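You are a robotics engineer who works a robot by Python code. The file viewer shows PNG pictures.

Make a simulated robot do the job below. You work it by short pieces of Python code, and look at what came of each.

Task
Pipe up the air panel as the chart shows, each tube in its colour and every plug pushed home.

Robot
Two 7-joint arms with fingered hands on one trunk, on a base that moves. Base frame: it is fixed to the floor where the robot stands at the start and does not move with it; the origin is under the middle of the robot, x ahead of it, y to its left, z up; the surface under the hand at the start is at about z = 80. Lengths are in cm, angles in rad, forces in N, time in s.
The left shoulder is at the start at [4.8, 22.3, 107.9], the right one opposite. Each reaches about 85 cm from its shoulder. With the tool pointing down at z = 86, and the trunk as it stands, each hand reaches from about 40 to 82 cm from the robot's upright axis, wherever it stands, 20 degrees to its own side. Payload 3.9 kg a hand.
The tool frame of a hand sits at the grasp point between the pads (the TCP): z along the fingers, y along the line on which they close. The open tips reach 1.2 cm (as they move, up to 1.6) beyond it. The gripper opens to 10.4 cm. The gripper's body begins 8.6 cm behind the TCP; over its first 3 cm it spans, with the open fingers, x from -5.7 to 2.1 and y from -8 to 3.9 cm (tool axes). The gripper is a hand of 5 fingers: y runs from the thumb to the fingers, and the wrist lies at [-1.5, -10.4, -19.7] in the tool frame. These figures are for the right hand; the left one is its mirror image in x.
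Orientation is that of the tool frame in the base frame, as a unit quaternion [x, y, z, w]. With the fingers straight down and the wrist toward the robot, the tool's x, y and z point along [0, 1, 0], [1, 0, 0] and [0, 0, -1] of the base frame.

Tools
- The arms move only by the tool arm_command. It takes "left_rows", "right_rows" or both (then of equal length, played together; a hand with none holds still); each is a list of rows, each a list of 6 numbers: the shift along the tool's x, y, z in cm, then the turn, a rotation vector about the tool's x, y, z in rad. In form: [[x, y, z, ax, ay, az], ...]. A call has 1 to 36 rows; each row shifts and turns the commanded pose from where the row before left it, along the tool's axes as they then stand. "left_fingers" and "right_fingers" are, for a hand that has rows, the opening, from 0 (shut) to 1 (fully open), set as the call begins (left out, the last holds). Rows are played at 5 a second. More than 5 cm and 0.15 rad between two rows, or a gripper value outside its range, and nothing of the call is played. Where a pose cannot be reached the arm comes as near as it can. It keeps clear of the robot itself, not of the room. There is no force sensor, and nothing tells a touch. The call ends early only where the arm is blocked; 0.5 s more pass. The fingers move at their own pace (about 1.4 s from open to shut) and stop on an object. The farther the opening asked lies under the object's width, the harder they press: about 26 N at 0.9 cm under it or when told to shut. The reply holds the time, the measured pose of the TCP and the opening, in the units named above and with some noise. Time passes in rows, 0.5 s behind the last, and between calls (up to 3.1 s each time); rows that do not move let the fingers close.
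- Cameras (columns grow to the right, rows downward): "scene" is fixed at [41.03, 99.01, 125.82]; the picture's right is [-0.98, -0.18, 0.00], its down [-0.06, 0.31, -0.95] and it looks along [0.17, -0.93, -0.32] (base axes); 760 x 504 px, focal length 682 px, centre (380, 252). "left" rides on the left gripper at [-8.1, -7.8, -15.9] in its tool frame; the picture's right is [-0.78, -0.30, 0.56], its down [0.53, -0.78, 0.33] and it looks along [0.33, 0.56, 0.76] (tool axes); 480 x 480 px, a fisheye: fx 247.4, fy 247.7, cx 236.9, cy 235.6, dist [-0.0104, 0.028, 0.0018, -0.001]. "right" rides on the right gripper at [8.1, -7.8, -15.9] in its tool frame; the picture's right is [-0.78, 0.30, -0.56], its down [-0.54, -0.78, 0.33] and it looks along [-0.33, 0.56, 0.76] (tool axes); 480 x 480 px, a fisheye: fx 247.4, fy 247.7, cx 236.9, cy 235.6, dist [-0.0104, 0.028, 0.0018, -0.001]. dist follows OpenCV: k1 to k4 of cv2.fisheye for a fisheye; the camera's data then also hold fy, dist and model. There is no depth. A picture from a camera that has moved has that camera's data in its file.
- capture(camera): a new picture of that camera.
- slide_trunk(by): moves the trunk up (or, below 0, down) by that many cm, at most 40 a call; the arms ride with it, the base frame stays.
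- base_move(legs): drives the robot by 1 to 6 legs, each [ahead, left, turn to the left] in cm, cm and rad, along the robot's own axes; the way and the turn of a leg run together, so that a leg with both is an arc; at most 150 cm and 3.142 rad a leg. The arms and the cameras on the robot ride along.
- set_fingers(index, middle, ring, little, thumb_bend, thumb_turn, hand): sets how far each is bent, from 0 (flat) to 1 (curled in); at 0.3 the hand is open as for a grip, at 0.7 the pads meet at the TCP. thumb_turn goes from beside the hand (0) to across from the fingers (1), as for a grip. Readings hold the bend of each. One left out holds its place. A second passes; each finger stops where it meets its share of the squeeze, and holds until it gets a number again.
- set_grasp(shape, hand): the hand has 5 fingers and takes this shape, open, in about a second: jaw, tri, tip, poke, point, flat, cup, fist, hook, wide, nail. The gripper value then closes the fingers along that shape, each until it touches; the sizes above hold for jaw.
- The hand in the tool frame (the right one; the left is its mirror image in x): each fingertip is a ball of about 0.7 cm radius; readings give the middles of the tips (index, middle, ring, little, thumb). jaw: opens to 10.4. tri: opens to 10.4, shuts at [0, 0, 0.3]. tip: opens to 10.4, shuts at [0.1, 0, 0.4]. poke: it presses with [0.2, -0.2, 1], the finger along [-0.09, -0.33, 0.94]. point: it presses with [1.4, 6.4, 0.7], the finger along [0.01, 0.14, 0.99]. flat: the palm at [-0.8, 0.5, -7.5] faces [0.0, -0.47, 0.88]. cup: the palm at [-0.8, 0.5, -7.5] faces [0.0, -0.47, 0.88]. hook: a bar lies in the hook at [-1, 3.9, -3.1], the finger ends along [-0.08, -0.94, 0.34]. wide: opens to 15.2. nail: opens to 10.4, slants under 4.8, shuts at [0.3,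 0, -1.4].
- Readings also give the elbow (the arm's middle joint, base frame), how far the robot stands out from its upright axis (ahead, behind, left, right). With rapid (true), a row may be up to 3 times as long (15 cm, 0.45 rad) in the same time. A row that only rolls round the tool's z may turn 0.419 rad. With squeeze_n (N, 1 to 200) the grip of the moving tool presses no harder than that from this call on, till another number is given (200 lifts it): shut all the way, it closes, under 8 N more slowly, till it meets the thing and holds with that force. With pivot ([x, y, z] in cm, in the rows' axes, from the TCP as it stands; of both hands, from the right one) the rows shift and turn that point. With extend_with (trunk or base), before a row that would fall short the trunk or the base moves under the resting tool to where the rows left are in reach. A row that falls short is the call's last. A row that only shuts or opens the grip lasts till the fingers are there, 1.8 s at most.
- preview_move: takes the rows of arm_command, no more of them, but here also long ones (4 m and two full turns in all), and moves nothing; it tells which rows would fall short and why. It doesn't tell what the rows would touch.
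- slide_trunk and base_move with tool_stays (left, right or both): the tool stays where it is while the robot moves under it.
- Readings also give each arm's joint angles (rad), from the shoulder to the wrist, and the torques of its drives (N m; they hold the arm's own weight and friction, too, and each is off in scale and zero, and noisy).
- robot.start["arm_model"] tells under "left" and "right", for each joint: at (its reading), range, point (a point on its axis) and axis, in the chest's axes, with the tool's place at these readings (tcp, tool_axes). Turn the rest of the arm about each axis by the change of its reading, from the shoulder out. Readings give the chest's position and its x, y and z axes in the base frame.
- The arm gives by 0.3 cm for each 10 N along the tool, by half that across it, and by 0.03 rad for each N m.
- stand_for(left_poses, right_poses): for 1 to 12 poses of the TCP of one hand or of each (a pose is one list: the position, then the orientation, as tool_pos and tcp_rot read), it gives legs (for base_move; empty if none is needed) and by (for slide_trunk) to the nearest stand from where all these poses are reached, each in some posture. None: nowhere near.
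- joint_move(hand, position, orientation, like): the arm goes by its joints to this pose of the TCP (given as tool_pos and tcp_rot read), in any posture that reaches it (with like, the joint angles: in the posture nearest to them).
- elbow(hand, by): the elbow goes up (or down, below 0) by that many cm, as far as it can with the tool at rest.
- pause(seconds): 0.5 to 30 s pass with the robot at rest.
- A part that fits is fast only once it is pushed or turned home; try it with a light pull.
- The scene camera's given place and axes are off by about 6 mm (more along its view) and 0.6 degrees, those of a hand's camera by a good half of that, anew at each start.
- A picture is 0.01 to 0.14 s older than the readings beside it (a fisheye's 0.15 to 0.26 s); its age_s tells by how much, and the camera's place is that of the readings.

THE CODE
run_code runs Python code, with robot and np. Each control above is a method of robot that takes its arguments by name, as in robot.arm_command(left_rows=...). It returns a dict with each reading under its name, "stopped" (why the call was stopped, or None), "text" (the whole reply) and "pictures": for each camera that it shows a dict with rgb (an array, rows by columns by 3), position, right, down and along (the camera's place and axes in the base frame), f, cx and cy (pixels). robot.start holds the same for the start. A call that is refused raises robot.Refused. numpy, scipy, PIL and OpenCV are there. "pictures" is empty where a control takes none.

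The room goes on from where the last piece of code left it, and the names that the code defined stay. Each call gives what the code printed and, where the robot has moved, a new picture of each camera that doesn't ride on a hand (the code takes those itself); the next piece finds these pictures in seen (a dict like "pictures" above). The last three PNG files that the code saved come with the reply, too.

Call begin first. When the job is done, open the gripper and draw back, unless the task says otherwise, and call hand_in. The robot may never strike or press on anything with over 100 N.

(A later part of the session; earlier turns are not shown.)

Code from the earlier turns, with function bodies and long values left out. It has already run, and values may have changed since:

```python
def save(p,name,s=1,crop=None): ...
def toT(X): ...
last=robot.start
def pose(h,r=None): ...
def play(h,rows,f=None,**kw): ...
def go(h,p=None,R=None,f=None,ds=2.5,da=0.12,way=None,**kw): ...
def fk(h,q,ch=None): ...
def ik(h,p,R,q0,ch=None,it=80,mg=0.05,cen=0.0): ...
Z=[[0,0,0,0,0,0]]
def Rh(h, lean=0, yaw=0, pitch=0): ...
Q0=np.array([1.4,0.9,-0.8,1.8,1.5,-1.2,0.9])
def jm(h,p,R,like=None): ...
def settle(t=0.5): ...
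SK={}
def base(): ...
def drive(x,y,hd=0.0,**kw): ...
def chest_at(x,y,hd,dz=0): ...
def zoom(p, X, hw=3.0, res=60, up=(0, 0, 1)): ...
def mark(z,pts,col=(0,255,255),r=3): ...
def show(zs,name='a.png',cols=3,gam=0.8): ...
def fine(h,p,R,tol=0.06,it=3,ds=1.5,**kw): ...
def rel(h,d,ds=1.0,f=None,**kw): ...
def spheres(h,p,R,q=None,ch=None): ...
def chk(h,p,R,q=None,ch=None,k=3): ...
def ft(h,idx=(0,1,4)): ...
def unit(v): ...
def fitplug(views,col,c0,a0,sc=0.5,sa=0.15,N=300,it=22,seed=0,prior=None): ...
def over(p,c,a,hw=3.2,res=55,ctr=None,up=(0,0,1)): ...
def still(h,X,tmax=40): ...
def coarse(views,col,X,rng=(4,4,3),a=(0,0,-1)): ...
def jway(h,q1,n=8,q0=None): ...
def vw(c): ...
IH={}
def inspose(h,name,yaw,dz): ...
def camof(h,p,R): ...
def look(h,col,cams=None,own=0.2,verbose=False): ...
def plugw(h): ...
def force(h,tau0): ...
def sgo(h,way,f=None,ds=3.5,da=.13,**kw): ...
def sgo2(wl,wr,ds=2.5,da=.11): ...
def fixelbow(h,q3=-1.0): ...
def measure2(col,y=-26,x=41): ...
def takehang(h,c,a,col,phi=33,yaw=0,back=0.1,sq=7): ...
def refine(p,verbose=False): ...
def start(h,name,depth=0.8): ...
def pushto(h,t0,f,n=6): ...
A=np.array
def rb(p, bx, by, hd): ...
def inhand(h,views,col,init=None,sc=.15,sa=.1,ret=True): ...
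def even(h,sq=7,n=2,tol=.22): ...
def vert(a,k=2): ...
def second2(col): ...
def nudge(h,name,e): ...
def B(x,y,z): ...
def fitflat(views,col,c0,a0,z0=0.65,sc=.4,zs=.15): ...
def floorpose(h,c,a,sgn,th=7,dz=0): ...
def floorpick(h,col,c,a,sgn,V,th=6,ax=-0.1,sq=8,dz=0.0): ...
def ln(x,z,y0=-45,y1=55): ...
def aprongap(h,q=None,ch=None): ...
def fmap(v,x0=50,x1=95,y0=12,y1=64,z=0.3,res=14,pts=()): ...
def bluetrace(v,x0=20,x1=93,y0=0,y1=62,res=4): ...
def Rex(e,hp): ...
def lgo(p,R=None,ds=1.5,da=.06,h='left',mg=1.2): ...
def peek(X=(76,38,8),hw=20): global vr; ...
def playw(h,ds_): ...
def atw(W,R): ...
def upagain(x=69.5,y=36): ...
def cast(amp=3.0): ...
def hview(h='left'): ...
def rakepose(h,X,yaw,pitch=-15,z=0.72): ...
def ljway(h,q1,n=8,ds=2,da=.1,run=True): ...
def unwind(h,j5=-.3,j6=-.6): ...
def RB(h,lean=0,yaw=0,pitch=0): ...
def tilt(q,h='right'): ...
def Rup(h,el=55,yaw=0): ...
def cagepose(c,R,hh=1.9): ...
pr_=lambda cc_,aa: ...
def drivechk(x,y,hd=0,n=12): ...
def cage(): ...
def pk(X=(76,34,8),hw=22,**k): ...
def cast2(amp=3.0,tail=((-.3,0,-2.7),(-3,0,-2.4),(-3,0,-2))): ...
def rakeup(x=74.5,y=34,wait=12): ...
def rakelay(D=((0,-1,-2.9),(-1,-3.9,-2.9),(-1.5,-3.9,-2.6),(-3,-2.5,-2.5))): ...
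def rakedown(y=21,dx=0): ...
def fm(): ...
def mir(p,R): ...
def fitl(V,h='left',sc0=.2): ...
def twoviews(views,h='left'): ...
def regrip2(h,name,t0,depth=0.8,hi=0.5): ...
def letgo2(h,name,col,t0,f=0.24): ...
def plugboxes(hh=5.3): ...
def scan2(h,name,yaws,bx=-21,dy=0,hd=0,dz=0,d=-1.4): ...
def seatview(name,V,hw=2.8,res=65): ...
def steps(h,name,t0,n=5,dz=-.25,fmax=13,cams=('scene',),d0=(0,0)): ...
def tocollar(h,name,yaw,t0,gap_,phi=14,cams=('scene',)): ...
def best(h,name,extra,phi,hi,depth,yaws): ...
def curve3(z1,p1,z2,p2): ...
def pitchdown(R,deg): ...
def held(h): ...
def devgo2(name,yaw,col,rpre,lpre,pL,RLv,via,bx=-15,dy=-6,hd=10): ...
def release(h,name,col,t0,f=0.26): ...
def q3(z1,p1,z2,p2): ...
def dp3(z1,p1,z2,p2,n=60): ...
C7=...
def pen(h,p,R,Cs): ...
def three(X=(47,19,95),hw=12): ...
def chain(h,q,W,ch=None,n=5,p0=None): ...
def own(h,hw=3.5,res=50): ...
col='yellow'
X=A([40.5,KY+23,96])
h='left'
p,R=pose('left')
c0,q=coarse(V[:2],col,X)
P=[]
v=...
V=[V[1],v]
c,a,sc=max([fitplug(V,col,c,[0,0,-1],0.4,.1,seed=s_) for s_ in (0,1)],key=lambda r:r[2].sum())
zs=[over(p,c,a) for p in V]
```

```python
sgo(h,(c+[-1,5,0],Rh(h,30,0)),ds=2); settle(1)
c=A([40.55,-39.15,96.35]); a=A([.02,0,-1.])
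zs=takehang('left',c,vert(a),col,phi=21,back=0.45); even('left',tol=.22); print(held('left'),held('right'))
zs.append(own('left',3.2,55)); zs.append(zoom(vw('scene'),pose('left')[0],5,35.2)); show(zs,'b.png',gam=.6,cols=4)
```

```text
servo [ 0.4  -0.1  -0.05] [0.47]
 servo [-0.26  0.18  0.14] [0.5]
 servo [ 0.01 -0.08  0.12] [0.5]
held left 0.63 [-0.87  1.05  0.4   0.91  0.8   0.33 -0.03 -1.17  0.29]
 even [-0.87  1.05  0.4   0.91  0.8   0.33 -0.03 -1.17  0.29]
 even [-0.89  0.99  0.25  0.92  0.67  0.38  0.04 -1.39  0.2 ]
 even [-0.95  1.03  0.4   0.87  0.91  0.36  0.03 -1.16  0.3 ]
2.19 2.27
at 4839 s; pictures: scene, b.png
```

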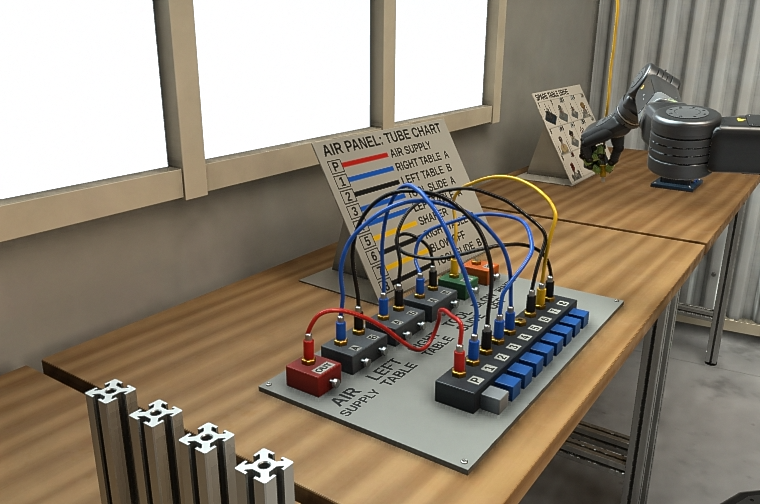

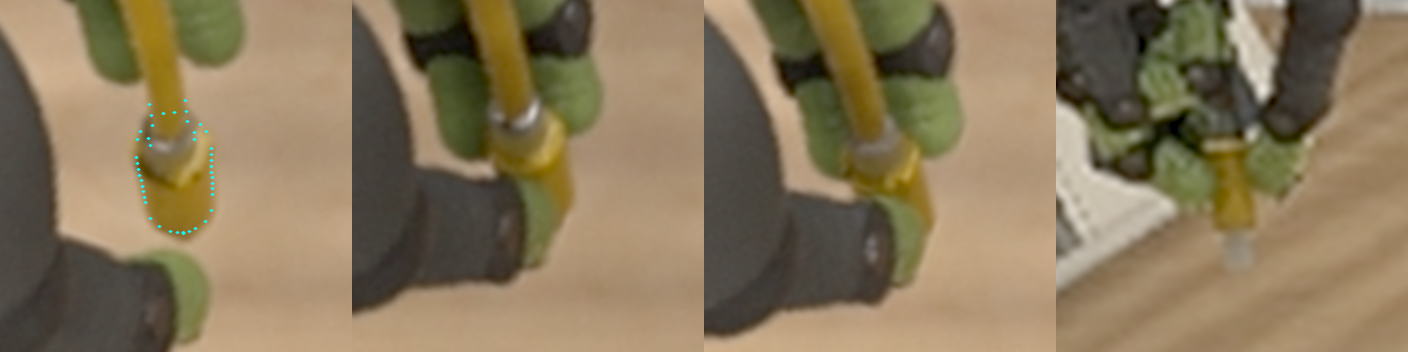

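```python
KY=-56.
sgo2(mir([42,-18,101],Rh('right',30,0)),(A([44,KY+6,134.]),pose('right')[1]))
pR,RRt=mir([37,3,106.],Rh('left',40,0)); q1,n=ik('right',pR,RRt,Q0,cen=.5); w=jway('right',q1)
print('max span',max(np.linalg.norm(x_[0]-pose('left')[0]) for x_ in w).round(1))
sgo('right',w,ds=2,da=.1); print(held('left'),held('right'),A(last['right_joint angles']))
print(fixelbow('left'),fixelbow('right'))
```

```text
max span 36.6
2.19 2.27 [ 2.26  1.15 -2.02  1.73  2.01 -0.73  0.69]
[ 1.47  0.36 -1.06  1.57  0.96 -1.29  1.26] [ 1.32  1.07 -0.79  1.73  1.59 -1.15  0.81]
at 4851 s; pictures: scene
```

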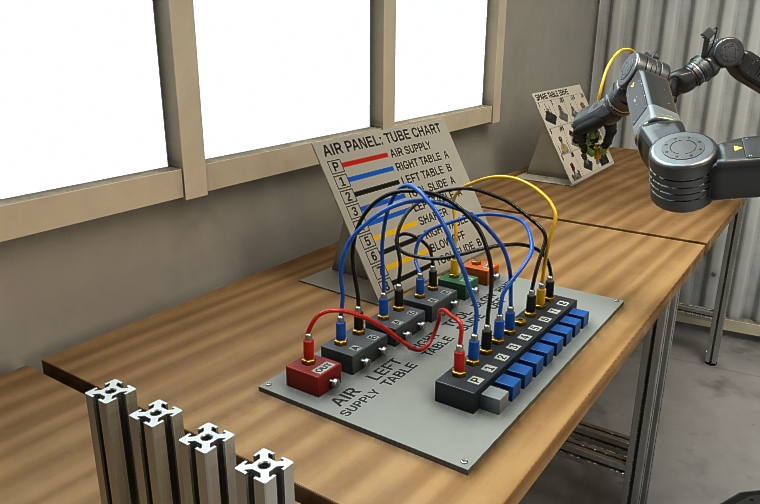

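```python
zs=measure2(col,y=-44); show(zs,gam=.6); print(ft('left'),ft('right'))
```

```text
Traceback (most recent call last):
  File "code444", line 1, in <module>
    zs=measure2(col,y=-44); show(zs,gam=.6); print(ft('left'),ft('right'))
  File "code90", line 11, in measure2
    sgo2((wl[0]+D,wl[1]),(wr[0]+D,wr[1])); settle(); V+=[vw('left'),vw('right')]
    ~~~~^^^^^^^^^^^^^^^^^^^^^^^^^^^^^^^^^
  File "code62", line 30, in sgo2
    if w[0]<0 or gp[0]<1.5 or 'every' not in tx: raise RuntimeError('not moved: %s %s %s'%(w,gp,tx[:250]))
                                                 ^^^^^^^^^^^^^^^^^^^^^^^^^^^^^^^^^^^^^^^^^^^^^^^^^^^^^^^^^
RuntimeError: not moved: (-5.2, 'arch', 'fa2', [44.0, -25.0, 105.0]) (8.9, 'iDIP', 'iDIP') every row is in reach
at 4855 s; pictures: scene
```

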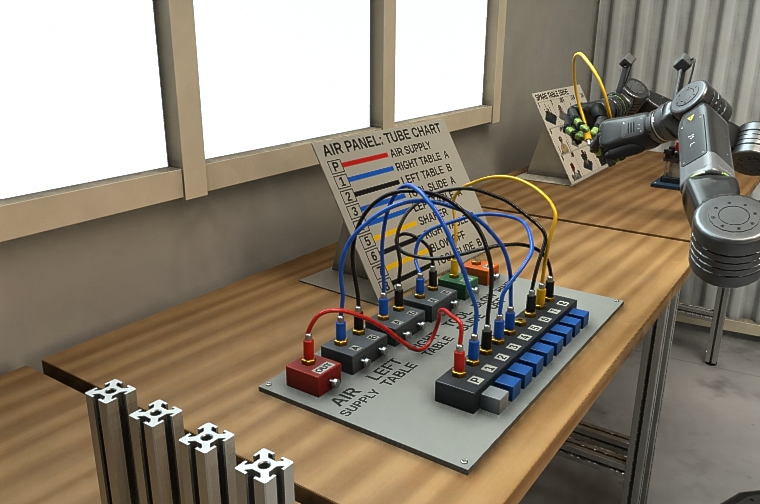

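```python
V=[vw('left'),vw('right')]
D=A([0,-28,3.]); sgo2(([44,-7,105]+D,Rh('left',65,-20)),([35,-16,103]+D,Rh('right',55,-25))); settle(); V+=[vw('left'),vw('right')]
zs=[]
for h,k_ in (('right',0),('left',1)):
    s=1 if h=='right' else -1; o=dict(V[1-k_]); o['wt']=.25
    zs+=inhand(h,[o]+V[k_::2],col,(np.array([0.0,-.12,.6]),unit(np.array([(-.48 if s>0 else .36),0,.9]))))
show(zs,gam=.6); print(ft('left'),ft('right'))
```

```text
right G [-0.27 -0.1   0.39] 1.23 c [-0.28 -0.11  0.41] a [-0.46 -0.15  0.87] tip [-1.51 -0.51  2.72] phi 28 tilt -9 [0.27 0.34 0.43] rep 0.0
left G [-0.05  0.14  0.38] 1.19 c [0.07 0.05 0.75] a [ 0.3  -0.1   0.95] tip [ 0.86 -0.21  3.27] phi 17 tilt -6 [0.07 0.53 0.42] rep 0.03
[-0.87  1.01  0.43  0.87  0.91  0.36 -0.02 -1.05  0.34] [ 0.86  0.37  0.43 -0.85  0.98  0.44  0.08 -1.28  0.29]
at 4857 s; pictures: scene, a.png
```

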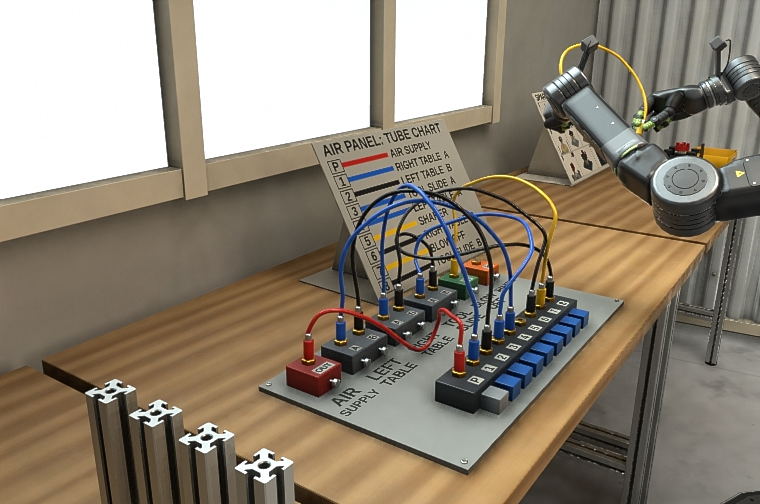

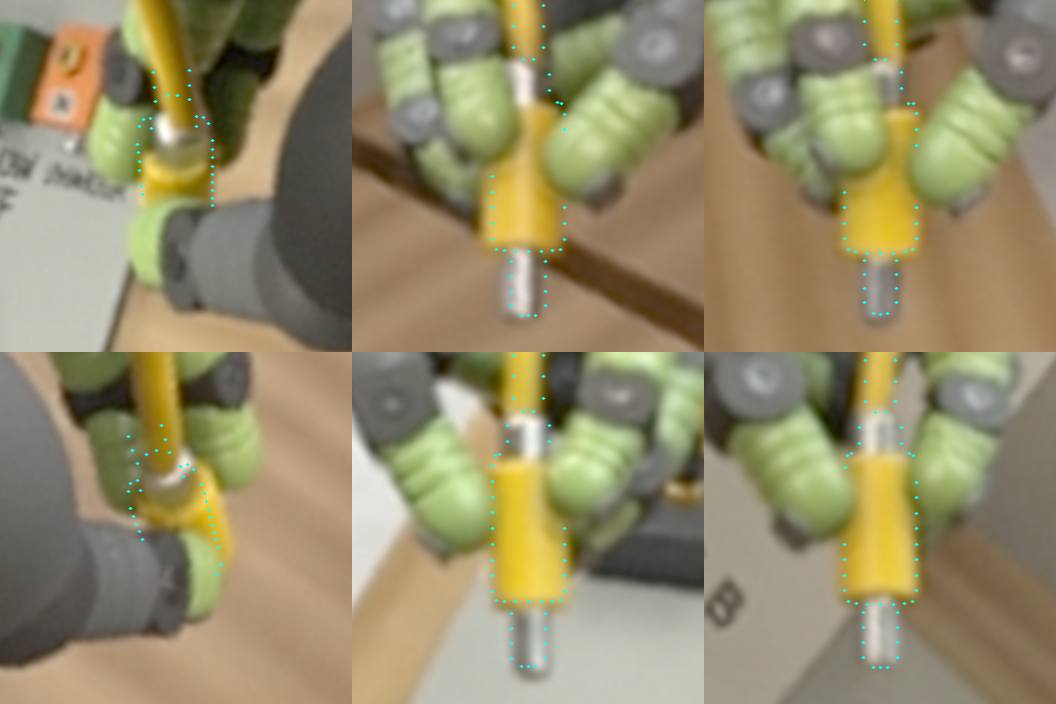

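```python
name='SH'; k=SK[name]; ch=chest_at(-15,k[1]-6,10)
for yw in (0,15,28):
    p,R=inspose('right',name,yw,-1.4); q,n=ik('right',p,R,Q0,ch=ch,cen=.5); print(yw,q,round(n,3),chk('right',p,R,q,ch,k=4),pen('right',p,R,(C7,)))
for off,Rl in (((-24,-16.6,8.4),Rh('left',78,5,12)),((-23,-12,9),Rh('left',68,15,12)),((-22,-8,9),Rh('left',62,25,12)),((-20,-6,9),Rh('left',55,30,10))):
    pl=k+off; q,n=ik('left',pl,Rl,Q0,ch=ch,cen=.4); cm=camof('left',pl,Rl); d=unit(k+[0,0,2]-cm['position']); C,r,N=spheres('left',pl,Rl)
    t=np.clip((C-cm['position'])@d,0,None); gp=np.linalg.norm(C-cm['position']-t[:,None]*d,axis=1)-r; m=[i for i,n_ in enumerate(N) if n_ not in('cam','bracket')]
    print(off,q,round(n,3),chk('left',pl,Rl,q,ch,k=2),'cam',cm['position'].round(),'ang',np.degrees(np.arccos(d@cm['along'])).round(),'occ',gp[m].min().round(1))
```

```text
0 [ 1.08  0.41 -0.94  1.49  0.52 -1.03  1.19] 0.0 [(2.0, 'dev', 'tIP'), (2.1, 'arch', 'cam'), (5.8, 'plate', 'tIP'), (6.5, 'table', 'tIP')] [(5.0, 'cam', [41.0, 6.0, 103.0])]
15 [ 1.13  0.46 -0.96  1.38  0.88 -0.87  0.79] 0.0 [(2.0, 'dev', 'tIP'), (3.3, 'arch', 'iDIP'), (5.7, 'chart', 'lPIP'), (5.8, 'plate', 'tIP')] [(7.0, 'iMCP', [52.0, 4.0, 97.0])]
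28 [ 1.14  0.42 -0.88  1.23  1.19 -0.89  0.33] 0.0 [(2.0, 'dev', 'tIP'), (2.9, 'arch', 'iDIP'), (4.7, 'chart', 'lPIP'), (5.8, 'plate', 'tIP')] [(6.5, 'iMCP', [52.0, 4.0, 97.0])]
(-24, -16.6, 8.4) [ 0.32  0.03 -0.87  2.1  -0.05 -0.79  1.64] 0.0 [(8.5, 'plate', 'lMCP'), (8.6, 'table', 'lPIP')] cam [ 14.  -7. 104.] ang 37.0 occ 2.7
(-23, -12, 9) [ 0.37  0.03 -0.87  2.21 -0.21 -1.1   1.66] 0.0 [(6.9, 'arch', 'palm'), (9.6, 'plate', 'lPIP')] cam [ 14.  -7. 107.] ang 23.0 occ 0.9
(-22, -8, 9) [ 0.37 -0.   -0.86  2.25 -0.36 -1.29  1.63] 0.0 [(5.2, 'arch', 'lMCP'), (9.7, 'manif', 'lPIP')] cam [ 15.  -7. 108.] ang 12.0 occ 1.1
(-20, -6, 9) [ 0.48 -0.02 -0.83  2.21 -0.32 -1.47  1.59] 0.0 [(2.9, 'arch', 'lMCP'), (8.1, 't8', 'lPIP')] cam [ 18.  -7. 109.] ang 9.0 occ 1.8
at 4857 s; pictures: none, as the robot has not moved
```

```python
yaw=20; bx,by,hd=-15,k[1]-6,10; dh=hd-np.degrees(base()[2])
sgo2((rb([26,-13,104],bx,by,hd),Rh('left',45,10-dh,8)),(rb([44,-14,106],bx,by,hd),Rh('right',30,20-dh,4)),ds=1.6,da=.07); print(held('left'),held('right'),ft('left'),ft('right'))
print(drivechk(bx,by,hd)[1])
drive(bx,by,hd); print(base(),held('left'),held('right'))
pL=k+[-24,-15,8.4]; RLv=Rh('left',72,8,12)
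p,R=inspose('right',name,yaw,2)
sgo2((pL+[0,1,3],RLv),(p+[-1.5,-4,7],R),ds=1.4,da=.07); print(ft('left'),ft('right'))
sgo2((pL,RLv),(p,R),ds=1); settle(); print(held('left'),held('right'),ft('left'),ft('right'))
zs,V=look('right',col,verbose=True); print(plugw('right')[0]-k,plugw('right')[1]); show(zs,gam=.6); save(V[1],'b.png',1.5)
```

```text
2.04 2.33 [-0.88  0.99  0.45  0.8   0.89  0.36 -0.02 -1.05  0.34] [ 0.86  0.37  0.43 -0.85  0.98  0.44 -0.03 -1.35  0.25]
(16.5, (5.7, 'arch', 'elbow'), 'left', np.float64(0.27))
[-15.22  -8.58   0.18] 2.04 2.33
[-0.88  0.99  0.45  0.8   0.89  0.36 -0.02 -1.05  0.34] [ 0.86  0.37  0.43 -0.85  0.98  0.44 -0.03 -1.35  0.25]
2.2 2.33 [-0.88  0.99  0.45  0.78  0.79  0.46 -0.07 -1.21  0.22] [ 0.86  0.37  0.43 -0.85  0.98  0.44 -0.03 -1.35  0.25]
right []
left [('SH', [0.09, -0.03])]
right G [-0.28 -0.13  0.37] 1.25 c [-0.16 -0.21  0.18] a [-0.36 -0.09  0.93] tip [-1.13 -0.45  2.64] phi 21 tilt -5 [0.21 0.08 0.29] rep 0.0
[0.16 0.35 2.21] [ 0.02  0.13 -0.99]
at 4870 s; pictures: scene, a.png, b.png
```

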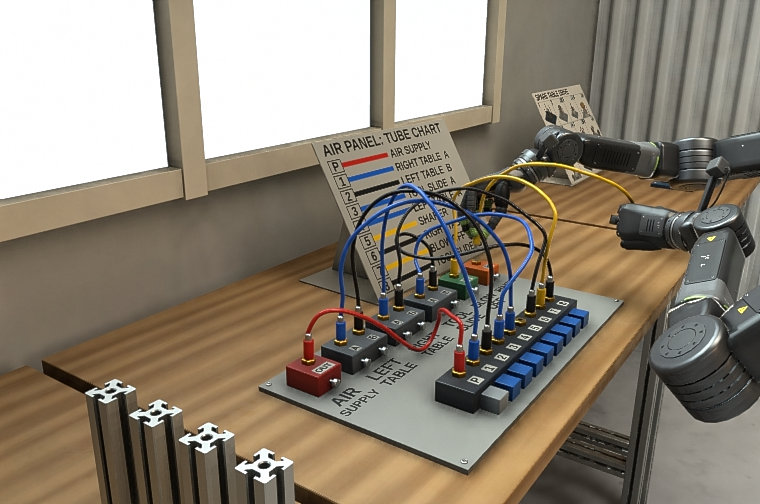

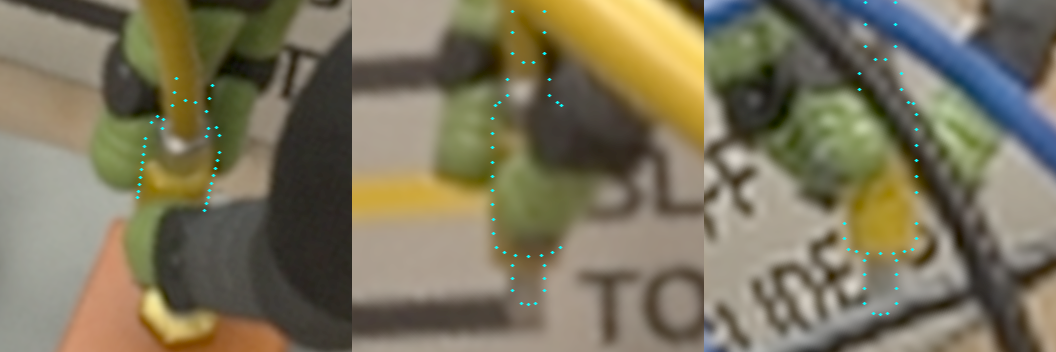

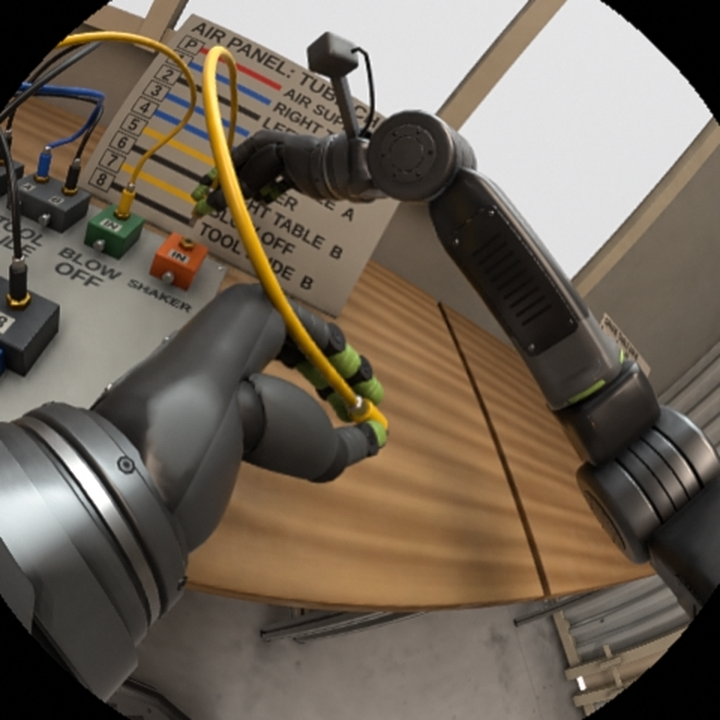

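```python
IH['right']=(A([-.26,-.13,.38]),unit([-.44,-.13,.89])); yaw=35
p,R=inspose('right',name,yaw,1.5); print(chk('right',p-[0,0,2.9],R,k=3)); sgo('right',(p,R),ds=1,da=.06)
fine('right',*inspose('right',name,yaw,.7),it=2,tol=.08); settle()
def sv3(h,name,hw=3.2,res=55):
    V=[refine(vw(c_)) for c_ in (h,'left' if h=='right' else 'right','scene')]; k=SK[name]; t,ax=plugw(h)
    return [mark(mark(zoom(v,k+[0,0,1.4],hw,res,up=(1,0,0) if i==0 else (0,0,1)),[k],(255,0,0),2),[t,t-1.35*ax,t-3.95*ax],(0,255,255),2) for i,v in enumerate(V)]
show(sv3('right',name,3,75),gam=.6); print(ft('right'))
```

```text
[(2.1, 'dev', 'tIP'), (2.6, 'arch', 'iDIP'), (4.3, 'chart', 'lPIP')]
[ 0.86  0.37  0.43 -0.85  0.98  0.44 -0.03 -1.35  0.25]
at 4875 s; pictures: scene, a.png
```

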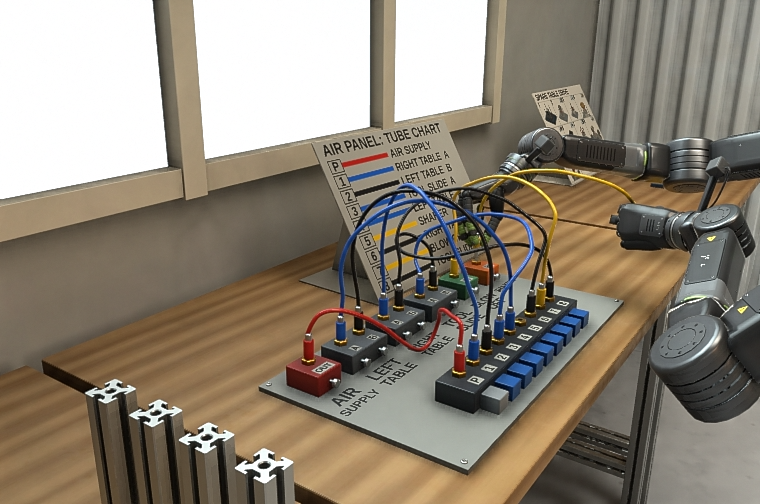

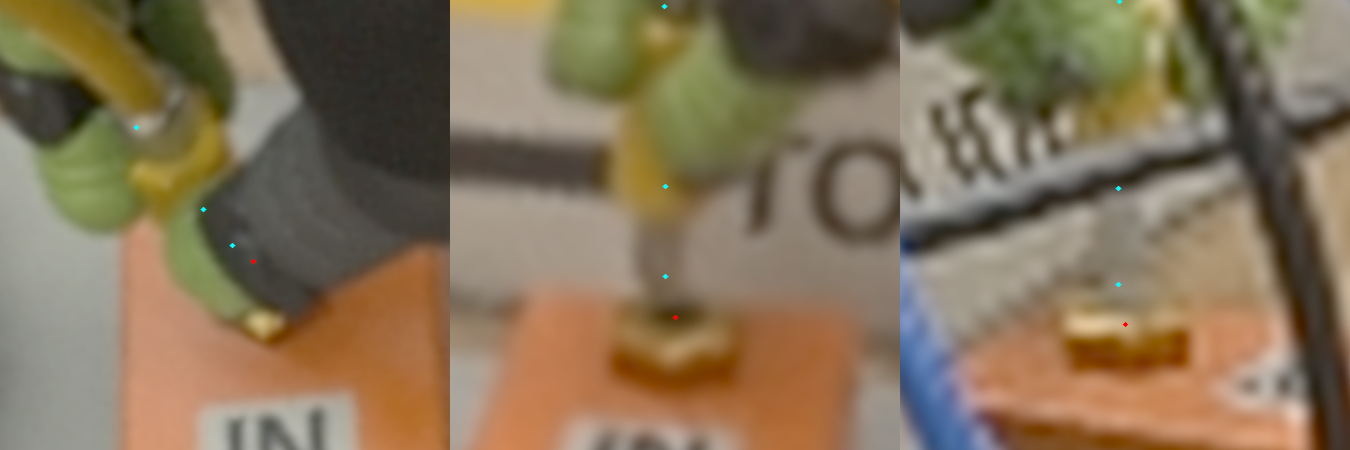

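```python
c_,a_=IH['right']; IH['right']=(c_+0.28*a_,a_)
print(plugw('right')[0]-k); rel('right',[-.09,-.17,0.1]); settle(); print(plugw('right')[0]-k)
show(sv3('right',name,3,75),gam=.6)
```

```text
[0.04 0.14 0.32]
[-0.02 -0.07  0.48]
at 4877 s; pictures: scene, a.png
```

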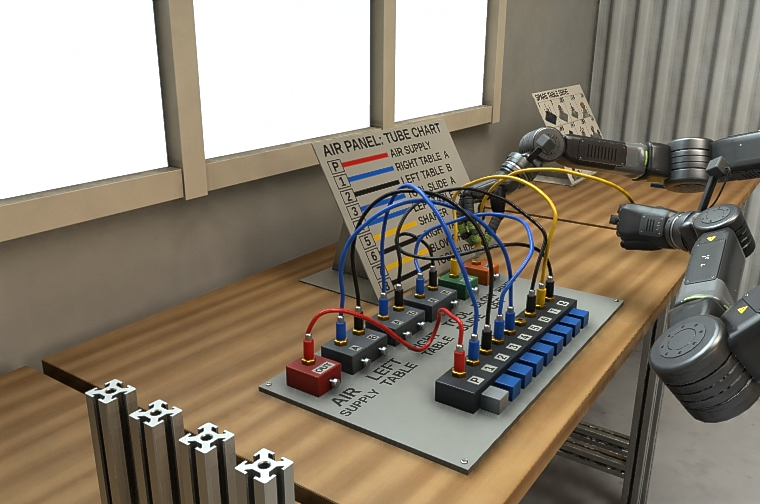

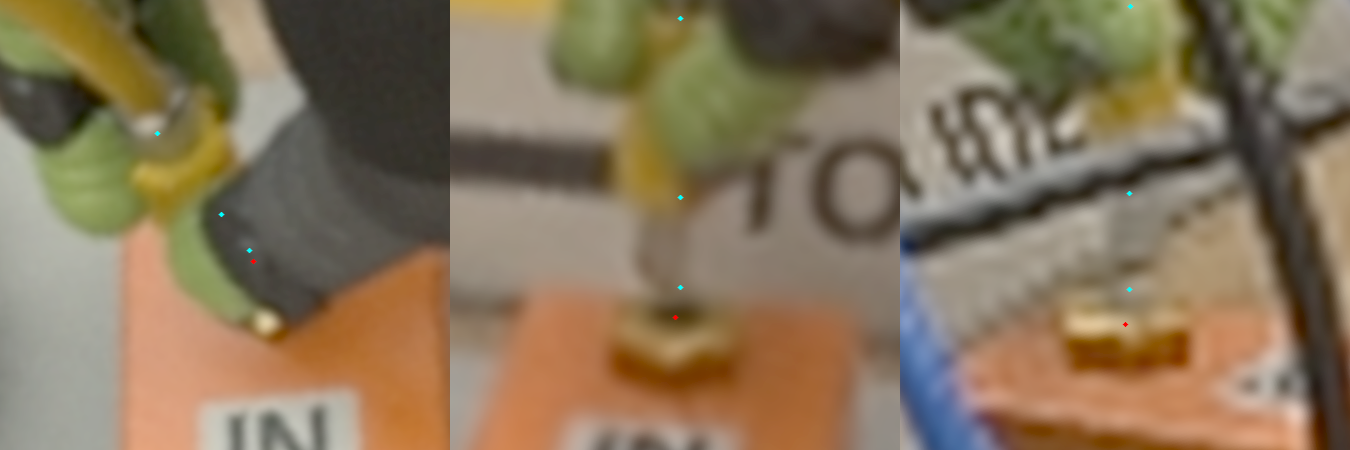

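```python
rel('right',[.04,-.1,0])
t0=start('right',name,.7)
show(sv3('right',name,3,75),gam=.6)
```

```text
0 tip [ 0.06 -0.19 -0.04] F [ 0.9  0.6 -0.4] [ 0.86  0.37  0.43 -0.85  0.98  0.44 -0.03 -1.35  0.25]
1 tip [ 0.03 -0.3  -0.26] F [ 0.8  0.2 -0.5] [ 0.86  0.37  0.43 -0.85  0.98  0.44 -0.03 -1.35  0.25]
2 tip [-0.08 -0.28 -0.5 ] F [ 1.9 -0.5  2.4] [ 0.86  0.37  0.43 -0.85  0.98  0.44 -0.03 -1.35  0.25]
3 tip [-0.04 -0.18 -0.7 ] F [ 0.6 -0.8  4.4] [ 0.86  0.37  0.43 -0.94  0.85  0.46 -0.03 -1.35  0.25]
4 tip [ 0.1  -0.34 -0.94] F [ 0.6 -1.1  4.4] [ 0.86  0.37  0.43 -0.94  0.85  0.46  0.15 -1.3   0.29]
at 4885 s; pictures: scene, a.png
```

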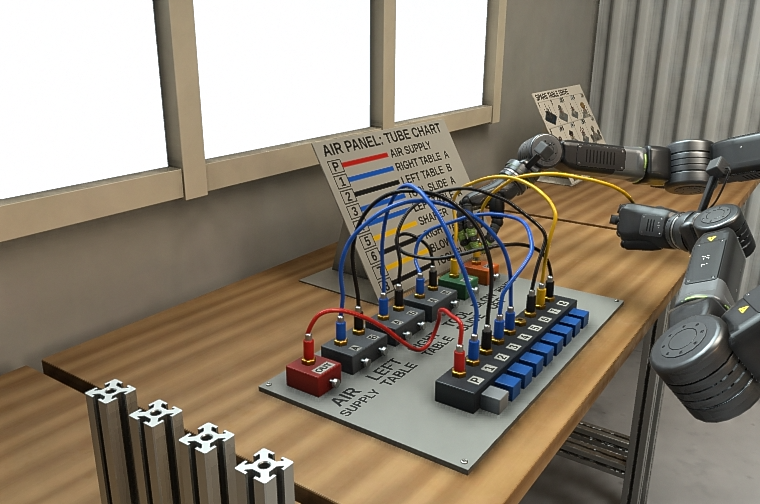

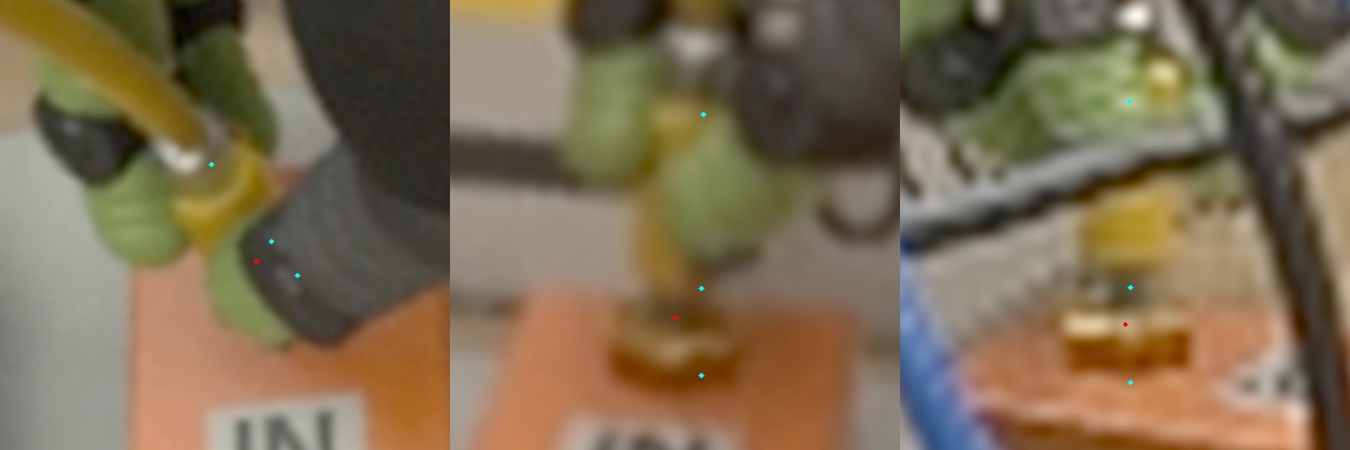

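```python
rel('right',[.08,.18,0],.15); play('right',Z,0.0,squeeze_n=10); settle(); print(ft('right'),force('right',t0).round(1))
steps('right',name,t0,5,fmax=13,cams=('scene','left'))
```

```text
[ 0.85  0.28  0.39 -0.94  0.85  0.46  0.01 -1.22  0.33] [ 0.  -1.   4.1]
[ 0.08 -0.2  -0.95] [-0.9 -2.7  7.1] [ 0.85  0.28  0.39 -0.94  0.85  0.46  0.01 -1.22  0.33]
[ 0.11 -0.2  -1.17] [-0.2 -2.   7.9] [ 0.85  0.28  0.39 -0.94  0.85  0.46  0.01 -1.22  0.33]
[ 0.04 -0.07 -1.26] [ 0.3 -1.7 10.2] [ 0.85  0.28  0.39 -0.94  0.85  0.46  0.01 -1.22  0.33]
[ 0.15 -0.15 -1.53] [-0.4 -2.2  8.7] [ 0.85  0.28  0.39 -0.94  0.85  0.46  0.28 -1.17  0.29]
[-0.01 -0.27 -1.65] [ 0.4 -0.7 10.7] [ 0.85  0.28  0.39 -0.94  0.85  0.46  0.28 -1.17  0.29]
at 4894 s; pictures: scene, a.png
```

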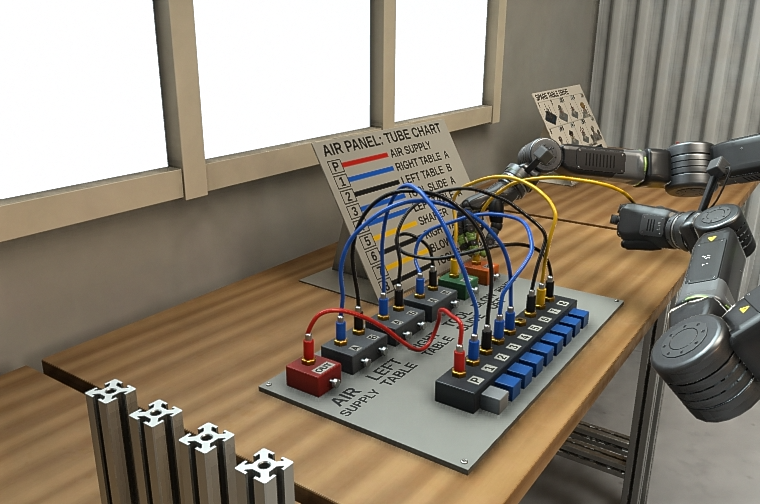

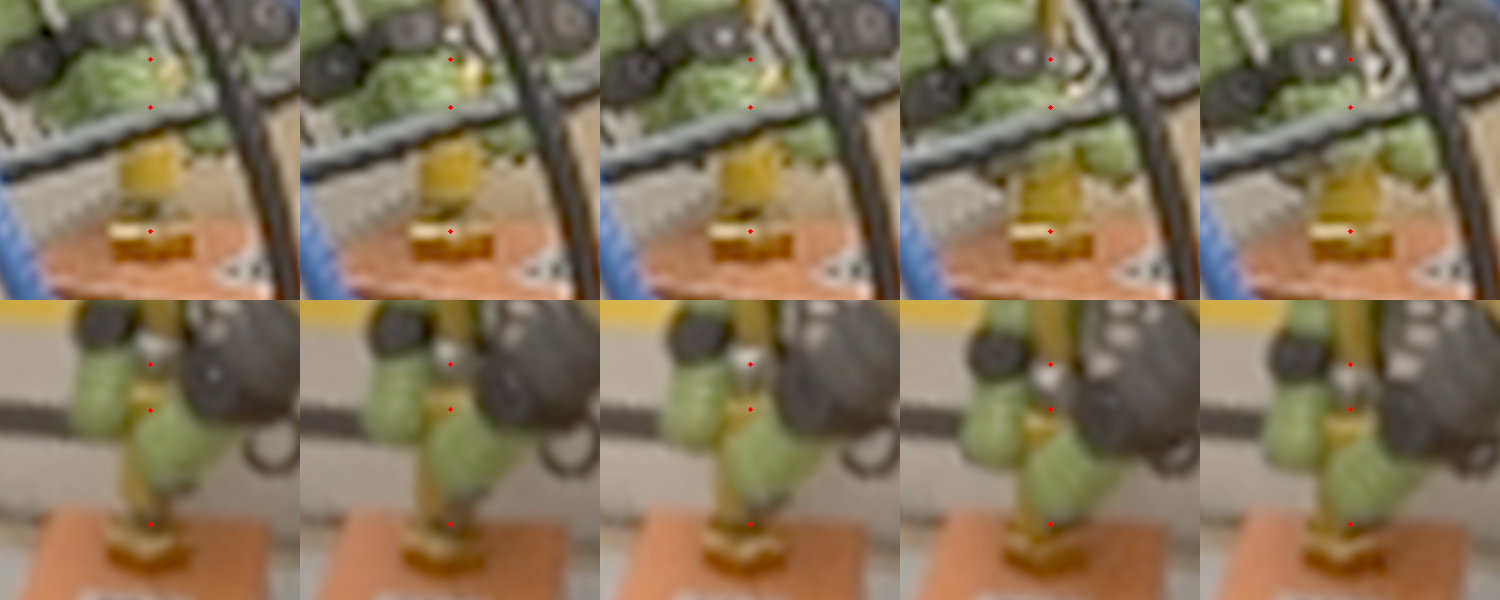

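```python
F=pushto('right',t0,13); print(F.round(1),plugw('right')[0]-k)
release('right',name,col,t0,f=0.3)
p,R=pose('right'); go('right',p+[0,-.3,2.5],R,ds=.6); go('right',p+[-1.5,-5,7],R,ds=1); settle(); print(force('right',t0).round(1),held('left'))
V=[refine(vw(c_)) for c_ in ('right','left','scene')]; show(seatview(name,V)+seatview('BL',V),gam=.6); plugboxes()
```

```text
[-0.6 -1.8 14.5] [ 0.04 -0.06 -1.69]
pull [-1.3 -1.6 -7.5] rose 0.30
again [-0.5 -0.2 10.3] 0.15
open [ 0.93  2.33  0.42 -0.82  2.24  0.38  0.02 -2.34  0.28] [ 2.1  1.2 -0.5]
[-1.  -0.5  0.4] 2.05
at 4914 s; pictures: scene, a.png
```

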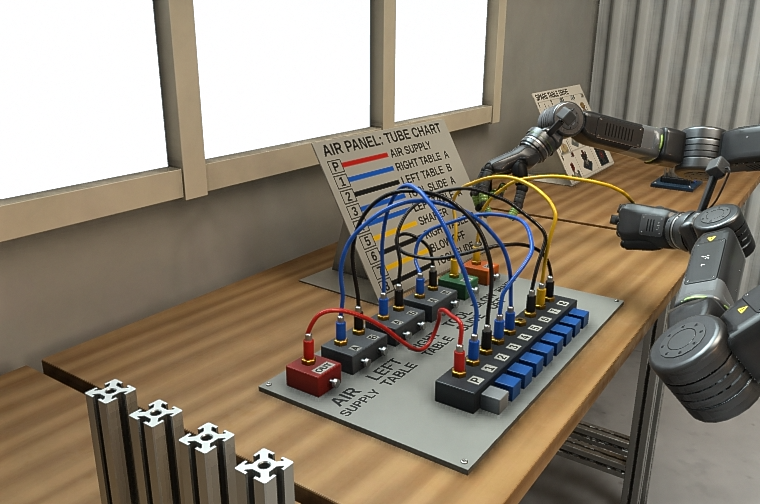

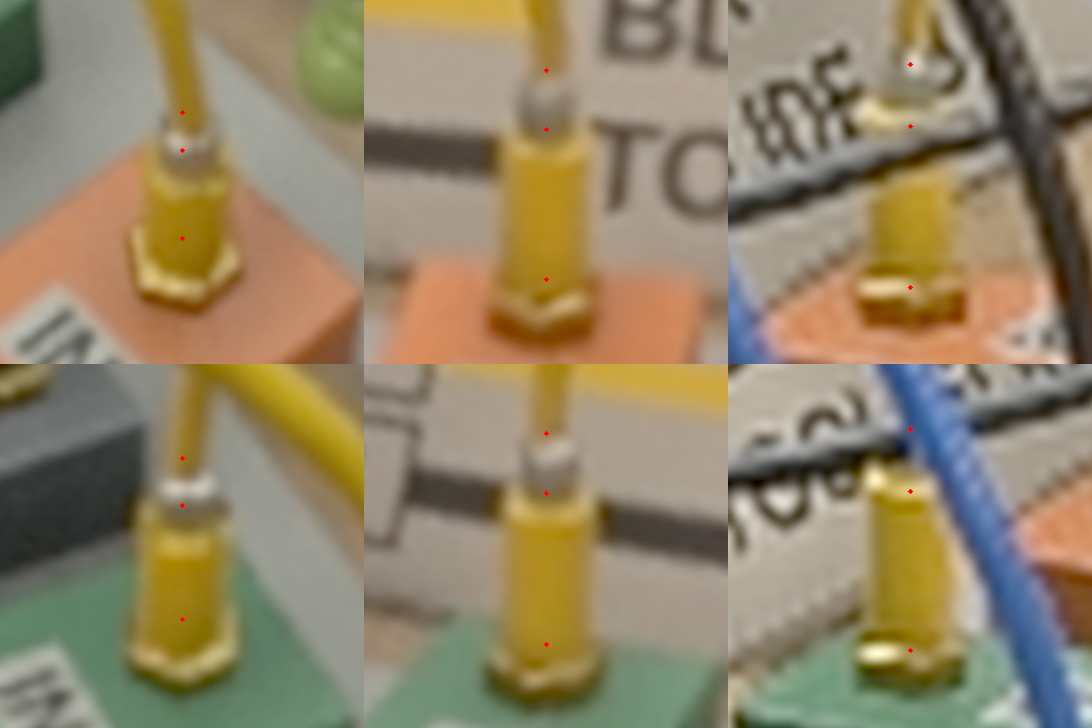

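```python
sgo('right',[(A([45,-20,102.]),Rh('right',35,25,4)),(A([38,-38,110.]),Rh('right',35,10,5)),(B(36,-34,108),RB('right',35,10,5))],ds=2.5); print(held('left'),fixelbow('right'))
sgo('left',[(A([27,-10,100.]),Rh('left',50,0,8)),(A([26,-4,108.]),Rh('left',32,-15,5))],ds=1.3,da=.07); print(held('left'),ft('left'),A(last['left_joint angles']),toT(last['left_elbow']))
ch=chest_at(-21,12,0); q,n=ik('left',*pose('left'),A(last['left_joint angles']),ch=ch,cen=.1); print(q,n,chk('left',*pose('left'),q,ch))
```

```text
2.05 [ 1.28  1.84 -0.85  2.07  2.24 -0.99  0.29]
2.18 [-0.89  1.18  0.51  0.81  0.78  0.43 -0.13 -1.    0.27] [ 1.74  0.65 -1.21  2.08  1.39 -1.11  1.3 ] [  8.3   37.13 113.32]
[ 1.77  0.18 -1.29  1.7   1.1  -1.21  1.54] 1.2908962081006986e-09 [(3.1, 'arch', 'lPIP'), (19.0, 'archr', 'elbow'), (19.8, 't8', 'lPIP')]
at 4927 s; pictures: scene
```

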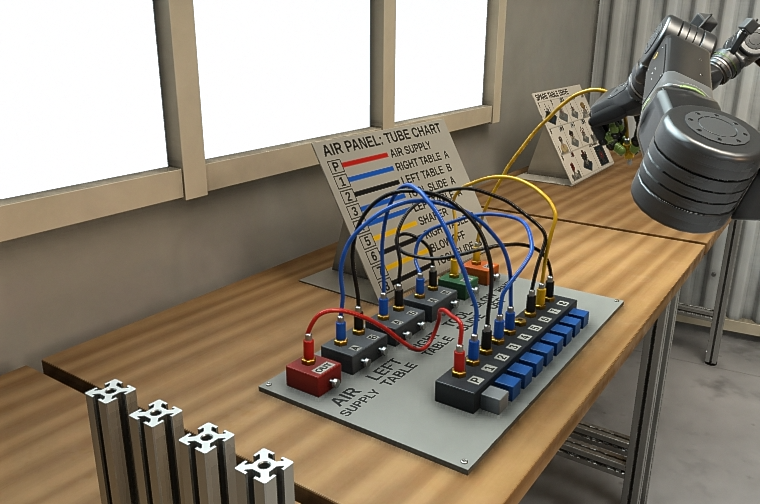

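```python
z0=own('left',3,60)
sgo('left',(A([25,2,109.]),Rh('left',28,-20,4)),ds=1.2,da=.06)
r=drive(-21,16,0,tool_stays='left'); print(r.get('stopped'),base(),held('left'),ft('left'),pose('left')[0],pose('right')[0],A(last['left_joint angles']),A(last['right_joint angles']))
show([z0,own('left',3,60)],gam=.6)
name='5'; k=SK[name]; VA=(k+[-15,-12,6],Rh('right',75,38,5)); VC=(k+[-22,-4,5],Rh('right',78,22,5))
q0=A(last['right_joint angles'])
for tp,tR in ((A([20,-12,98.]),Rh('right',55,25,5)),(A([18,-5,94.]),Rh('right',70,35,5))):
    q1,n=ik('right',tp,tR,Q0,cen=.4); print(q1,n,[fk('right',q0+(q1-q0)*t)[0].round() for t in np.linspace(0,1,6)])
```

```text
None [-20.53  15.92  -0.01] 2.11 [-0.85  1.15  0.52  0.92  0.76  0.5  -0.07 -0.96  0.3 ] [ 24.89   2.   109.08] [ 14.97 -18.47 108.16] [ 1.86  0.28 -1.32  1.76  1.27 -1.18  1.42] [ 1.34  1.82 -0.89  2.06  2.23 -1.01  0.29]
[ 0.35  1.04  0.1   1.82  2.02 -1.32  0.23] 4.986086278820721e-08 [array([ 15., -18., 108.]), array([ 17., -15., 107.]), array([ 18., -13., 106.]), array([ 19., -11., 104.]), array([ 20., -11., 101.]), array([ 20., -12.,  98.])]
[ 0.35  0.81 -0.02  1.78  2.07 -1.38  0.21] 7.919092664388807e-09 [array([ 15., -18., 108.]), array([ 17., -14., 106.]), array([ 18., -10., 104.]), array([ 19.,  -7., 101.]), array([19., -6., 98.]), array([18., -5., 94.])]
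at 4939 s; pictures: scene, a.png
```

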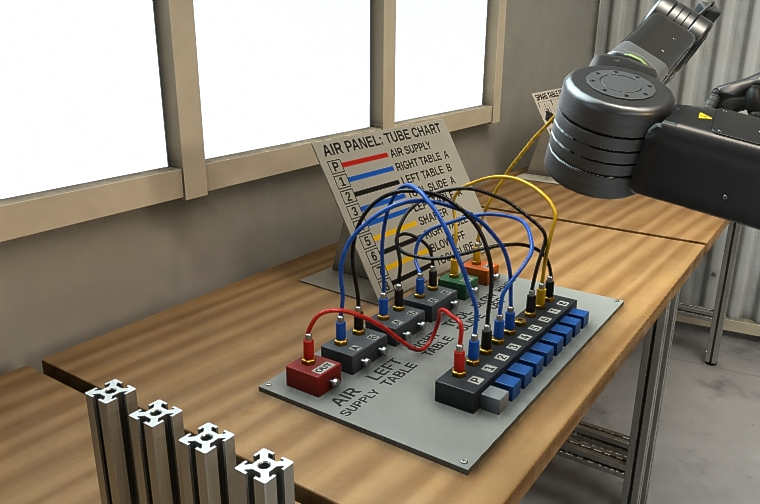

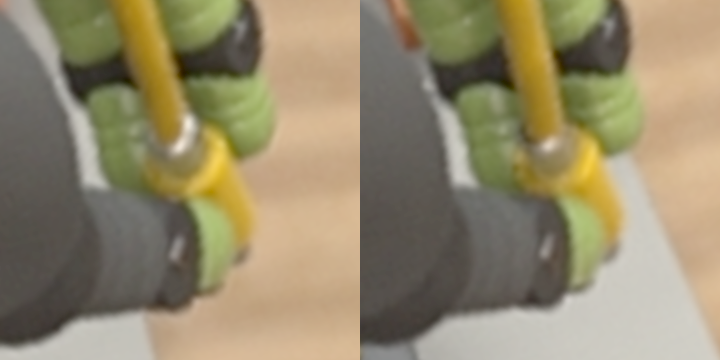

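```python
tp,tR=A([17,-10,96.]),Rh('right',65,30,5); q1,n=ik('right',tp,tR,A([1.0,.9,-.6,1.8,1.9,-1.2,.5]),cen=.1); print(q1,n)
r=jm('right',tp,tR,q1); print(r.get('stopped'),held('left'),A(last['right_joint angles']),toT(last['right_elbow']))
sgo('left',(A([25,12,111.]),Rh('left',24,-22,3)),ds=1.2,da=.06); print(held('left'),np.linalg.norm(pose('left')[0]-SK['SH']-[0,0,3.6]))
sgo('right',(A([12,8,96.]),Rh('right',72,35,12)),ds=2.5); settle()
V=[refine(vw(c_)) for c_ in ('left','right','scene')]
X=A([34,18,95.]); ZS=[zoom(V[0],X,15,30,up=(1,0,0)),zoom(V[1],X,15,30),zoom(V[2],X,15,30)]
for z,n in zip(ZS,'abc'): show([z],n+'.png',gam=.6)
```

```text
[ 0.22  1.07  0.05  1.82  2.23 -1.25  0.12] 1.7121412563967496e-07
None 2.11 [ 0.24  1.29 -0.16  1.84  2.47 -1.07 -0.05] [-14.67 -37.87 101.5 ]
2.11 36.88347263059992
at 4948 s; pictures: scene, a.png, b.png, c.png
```

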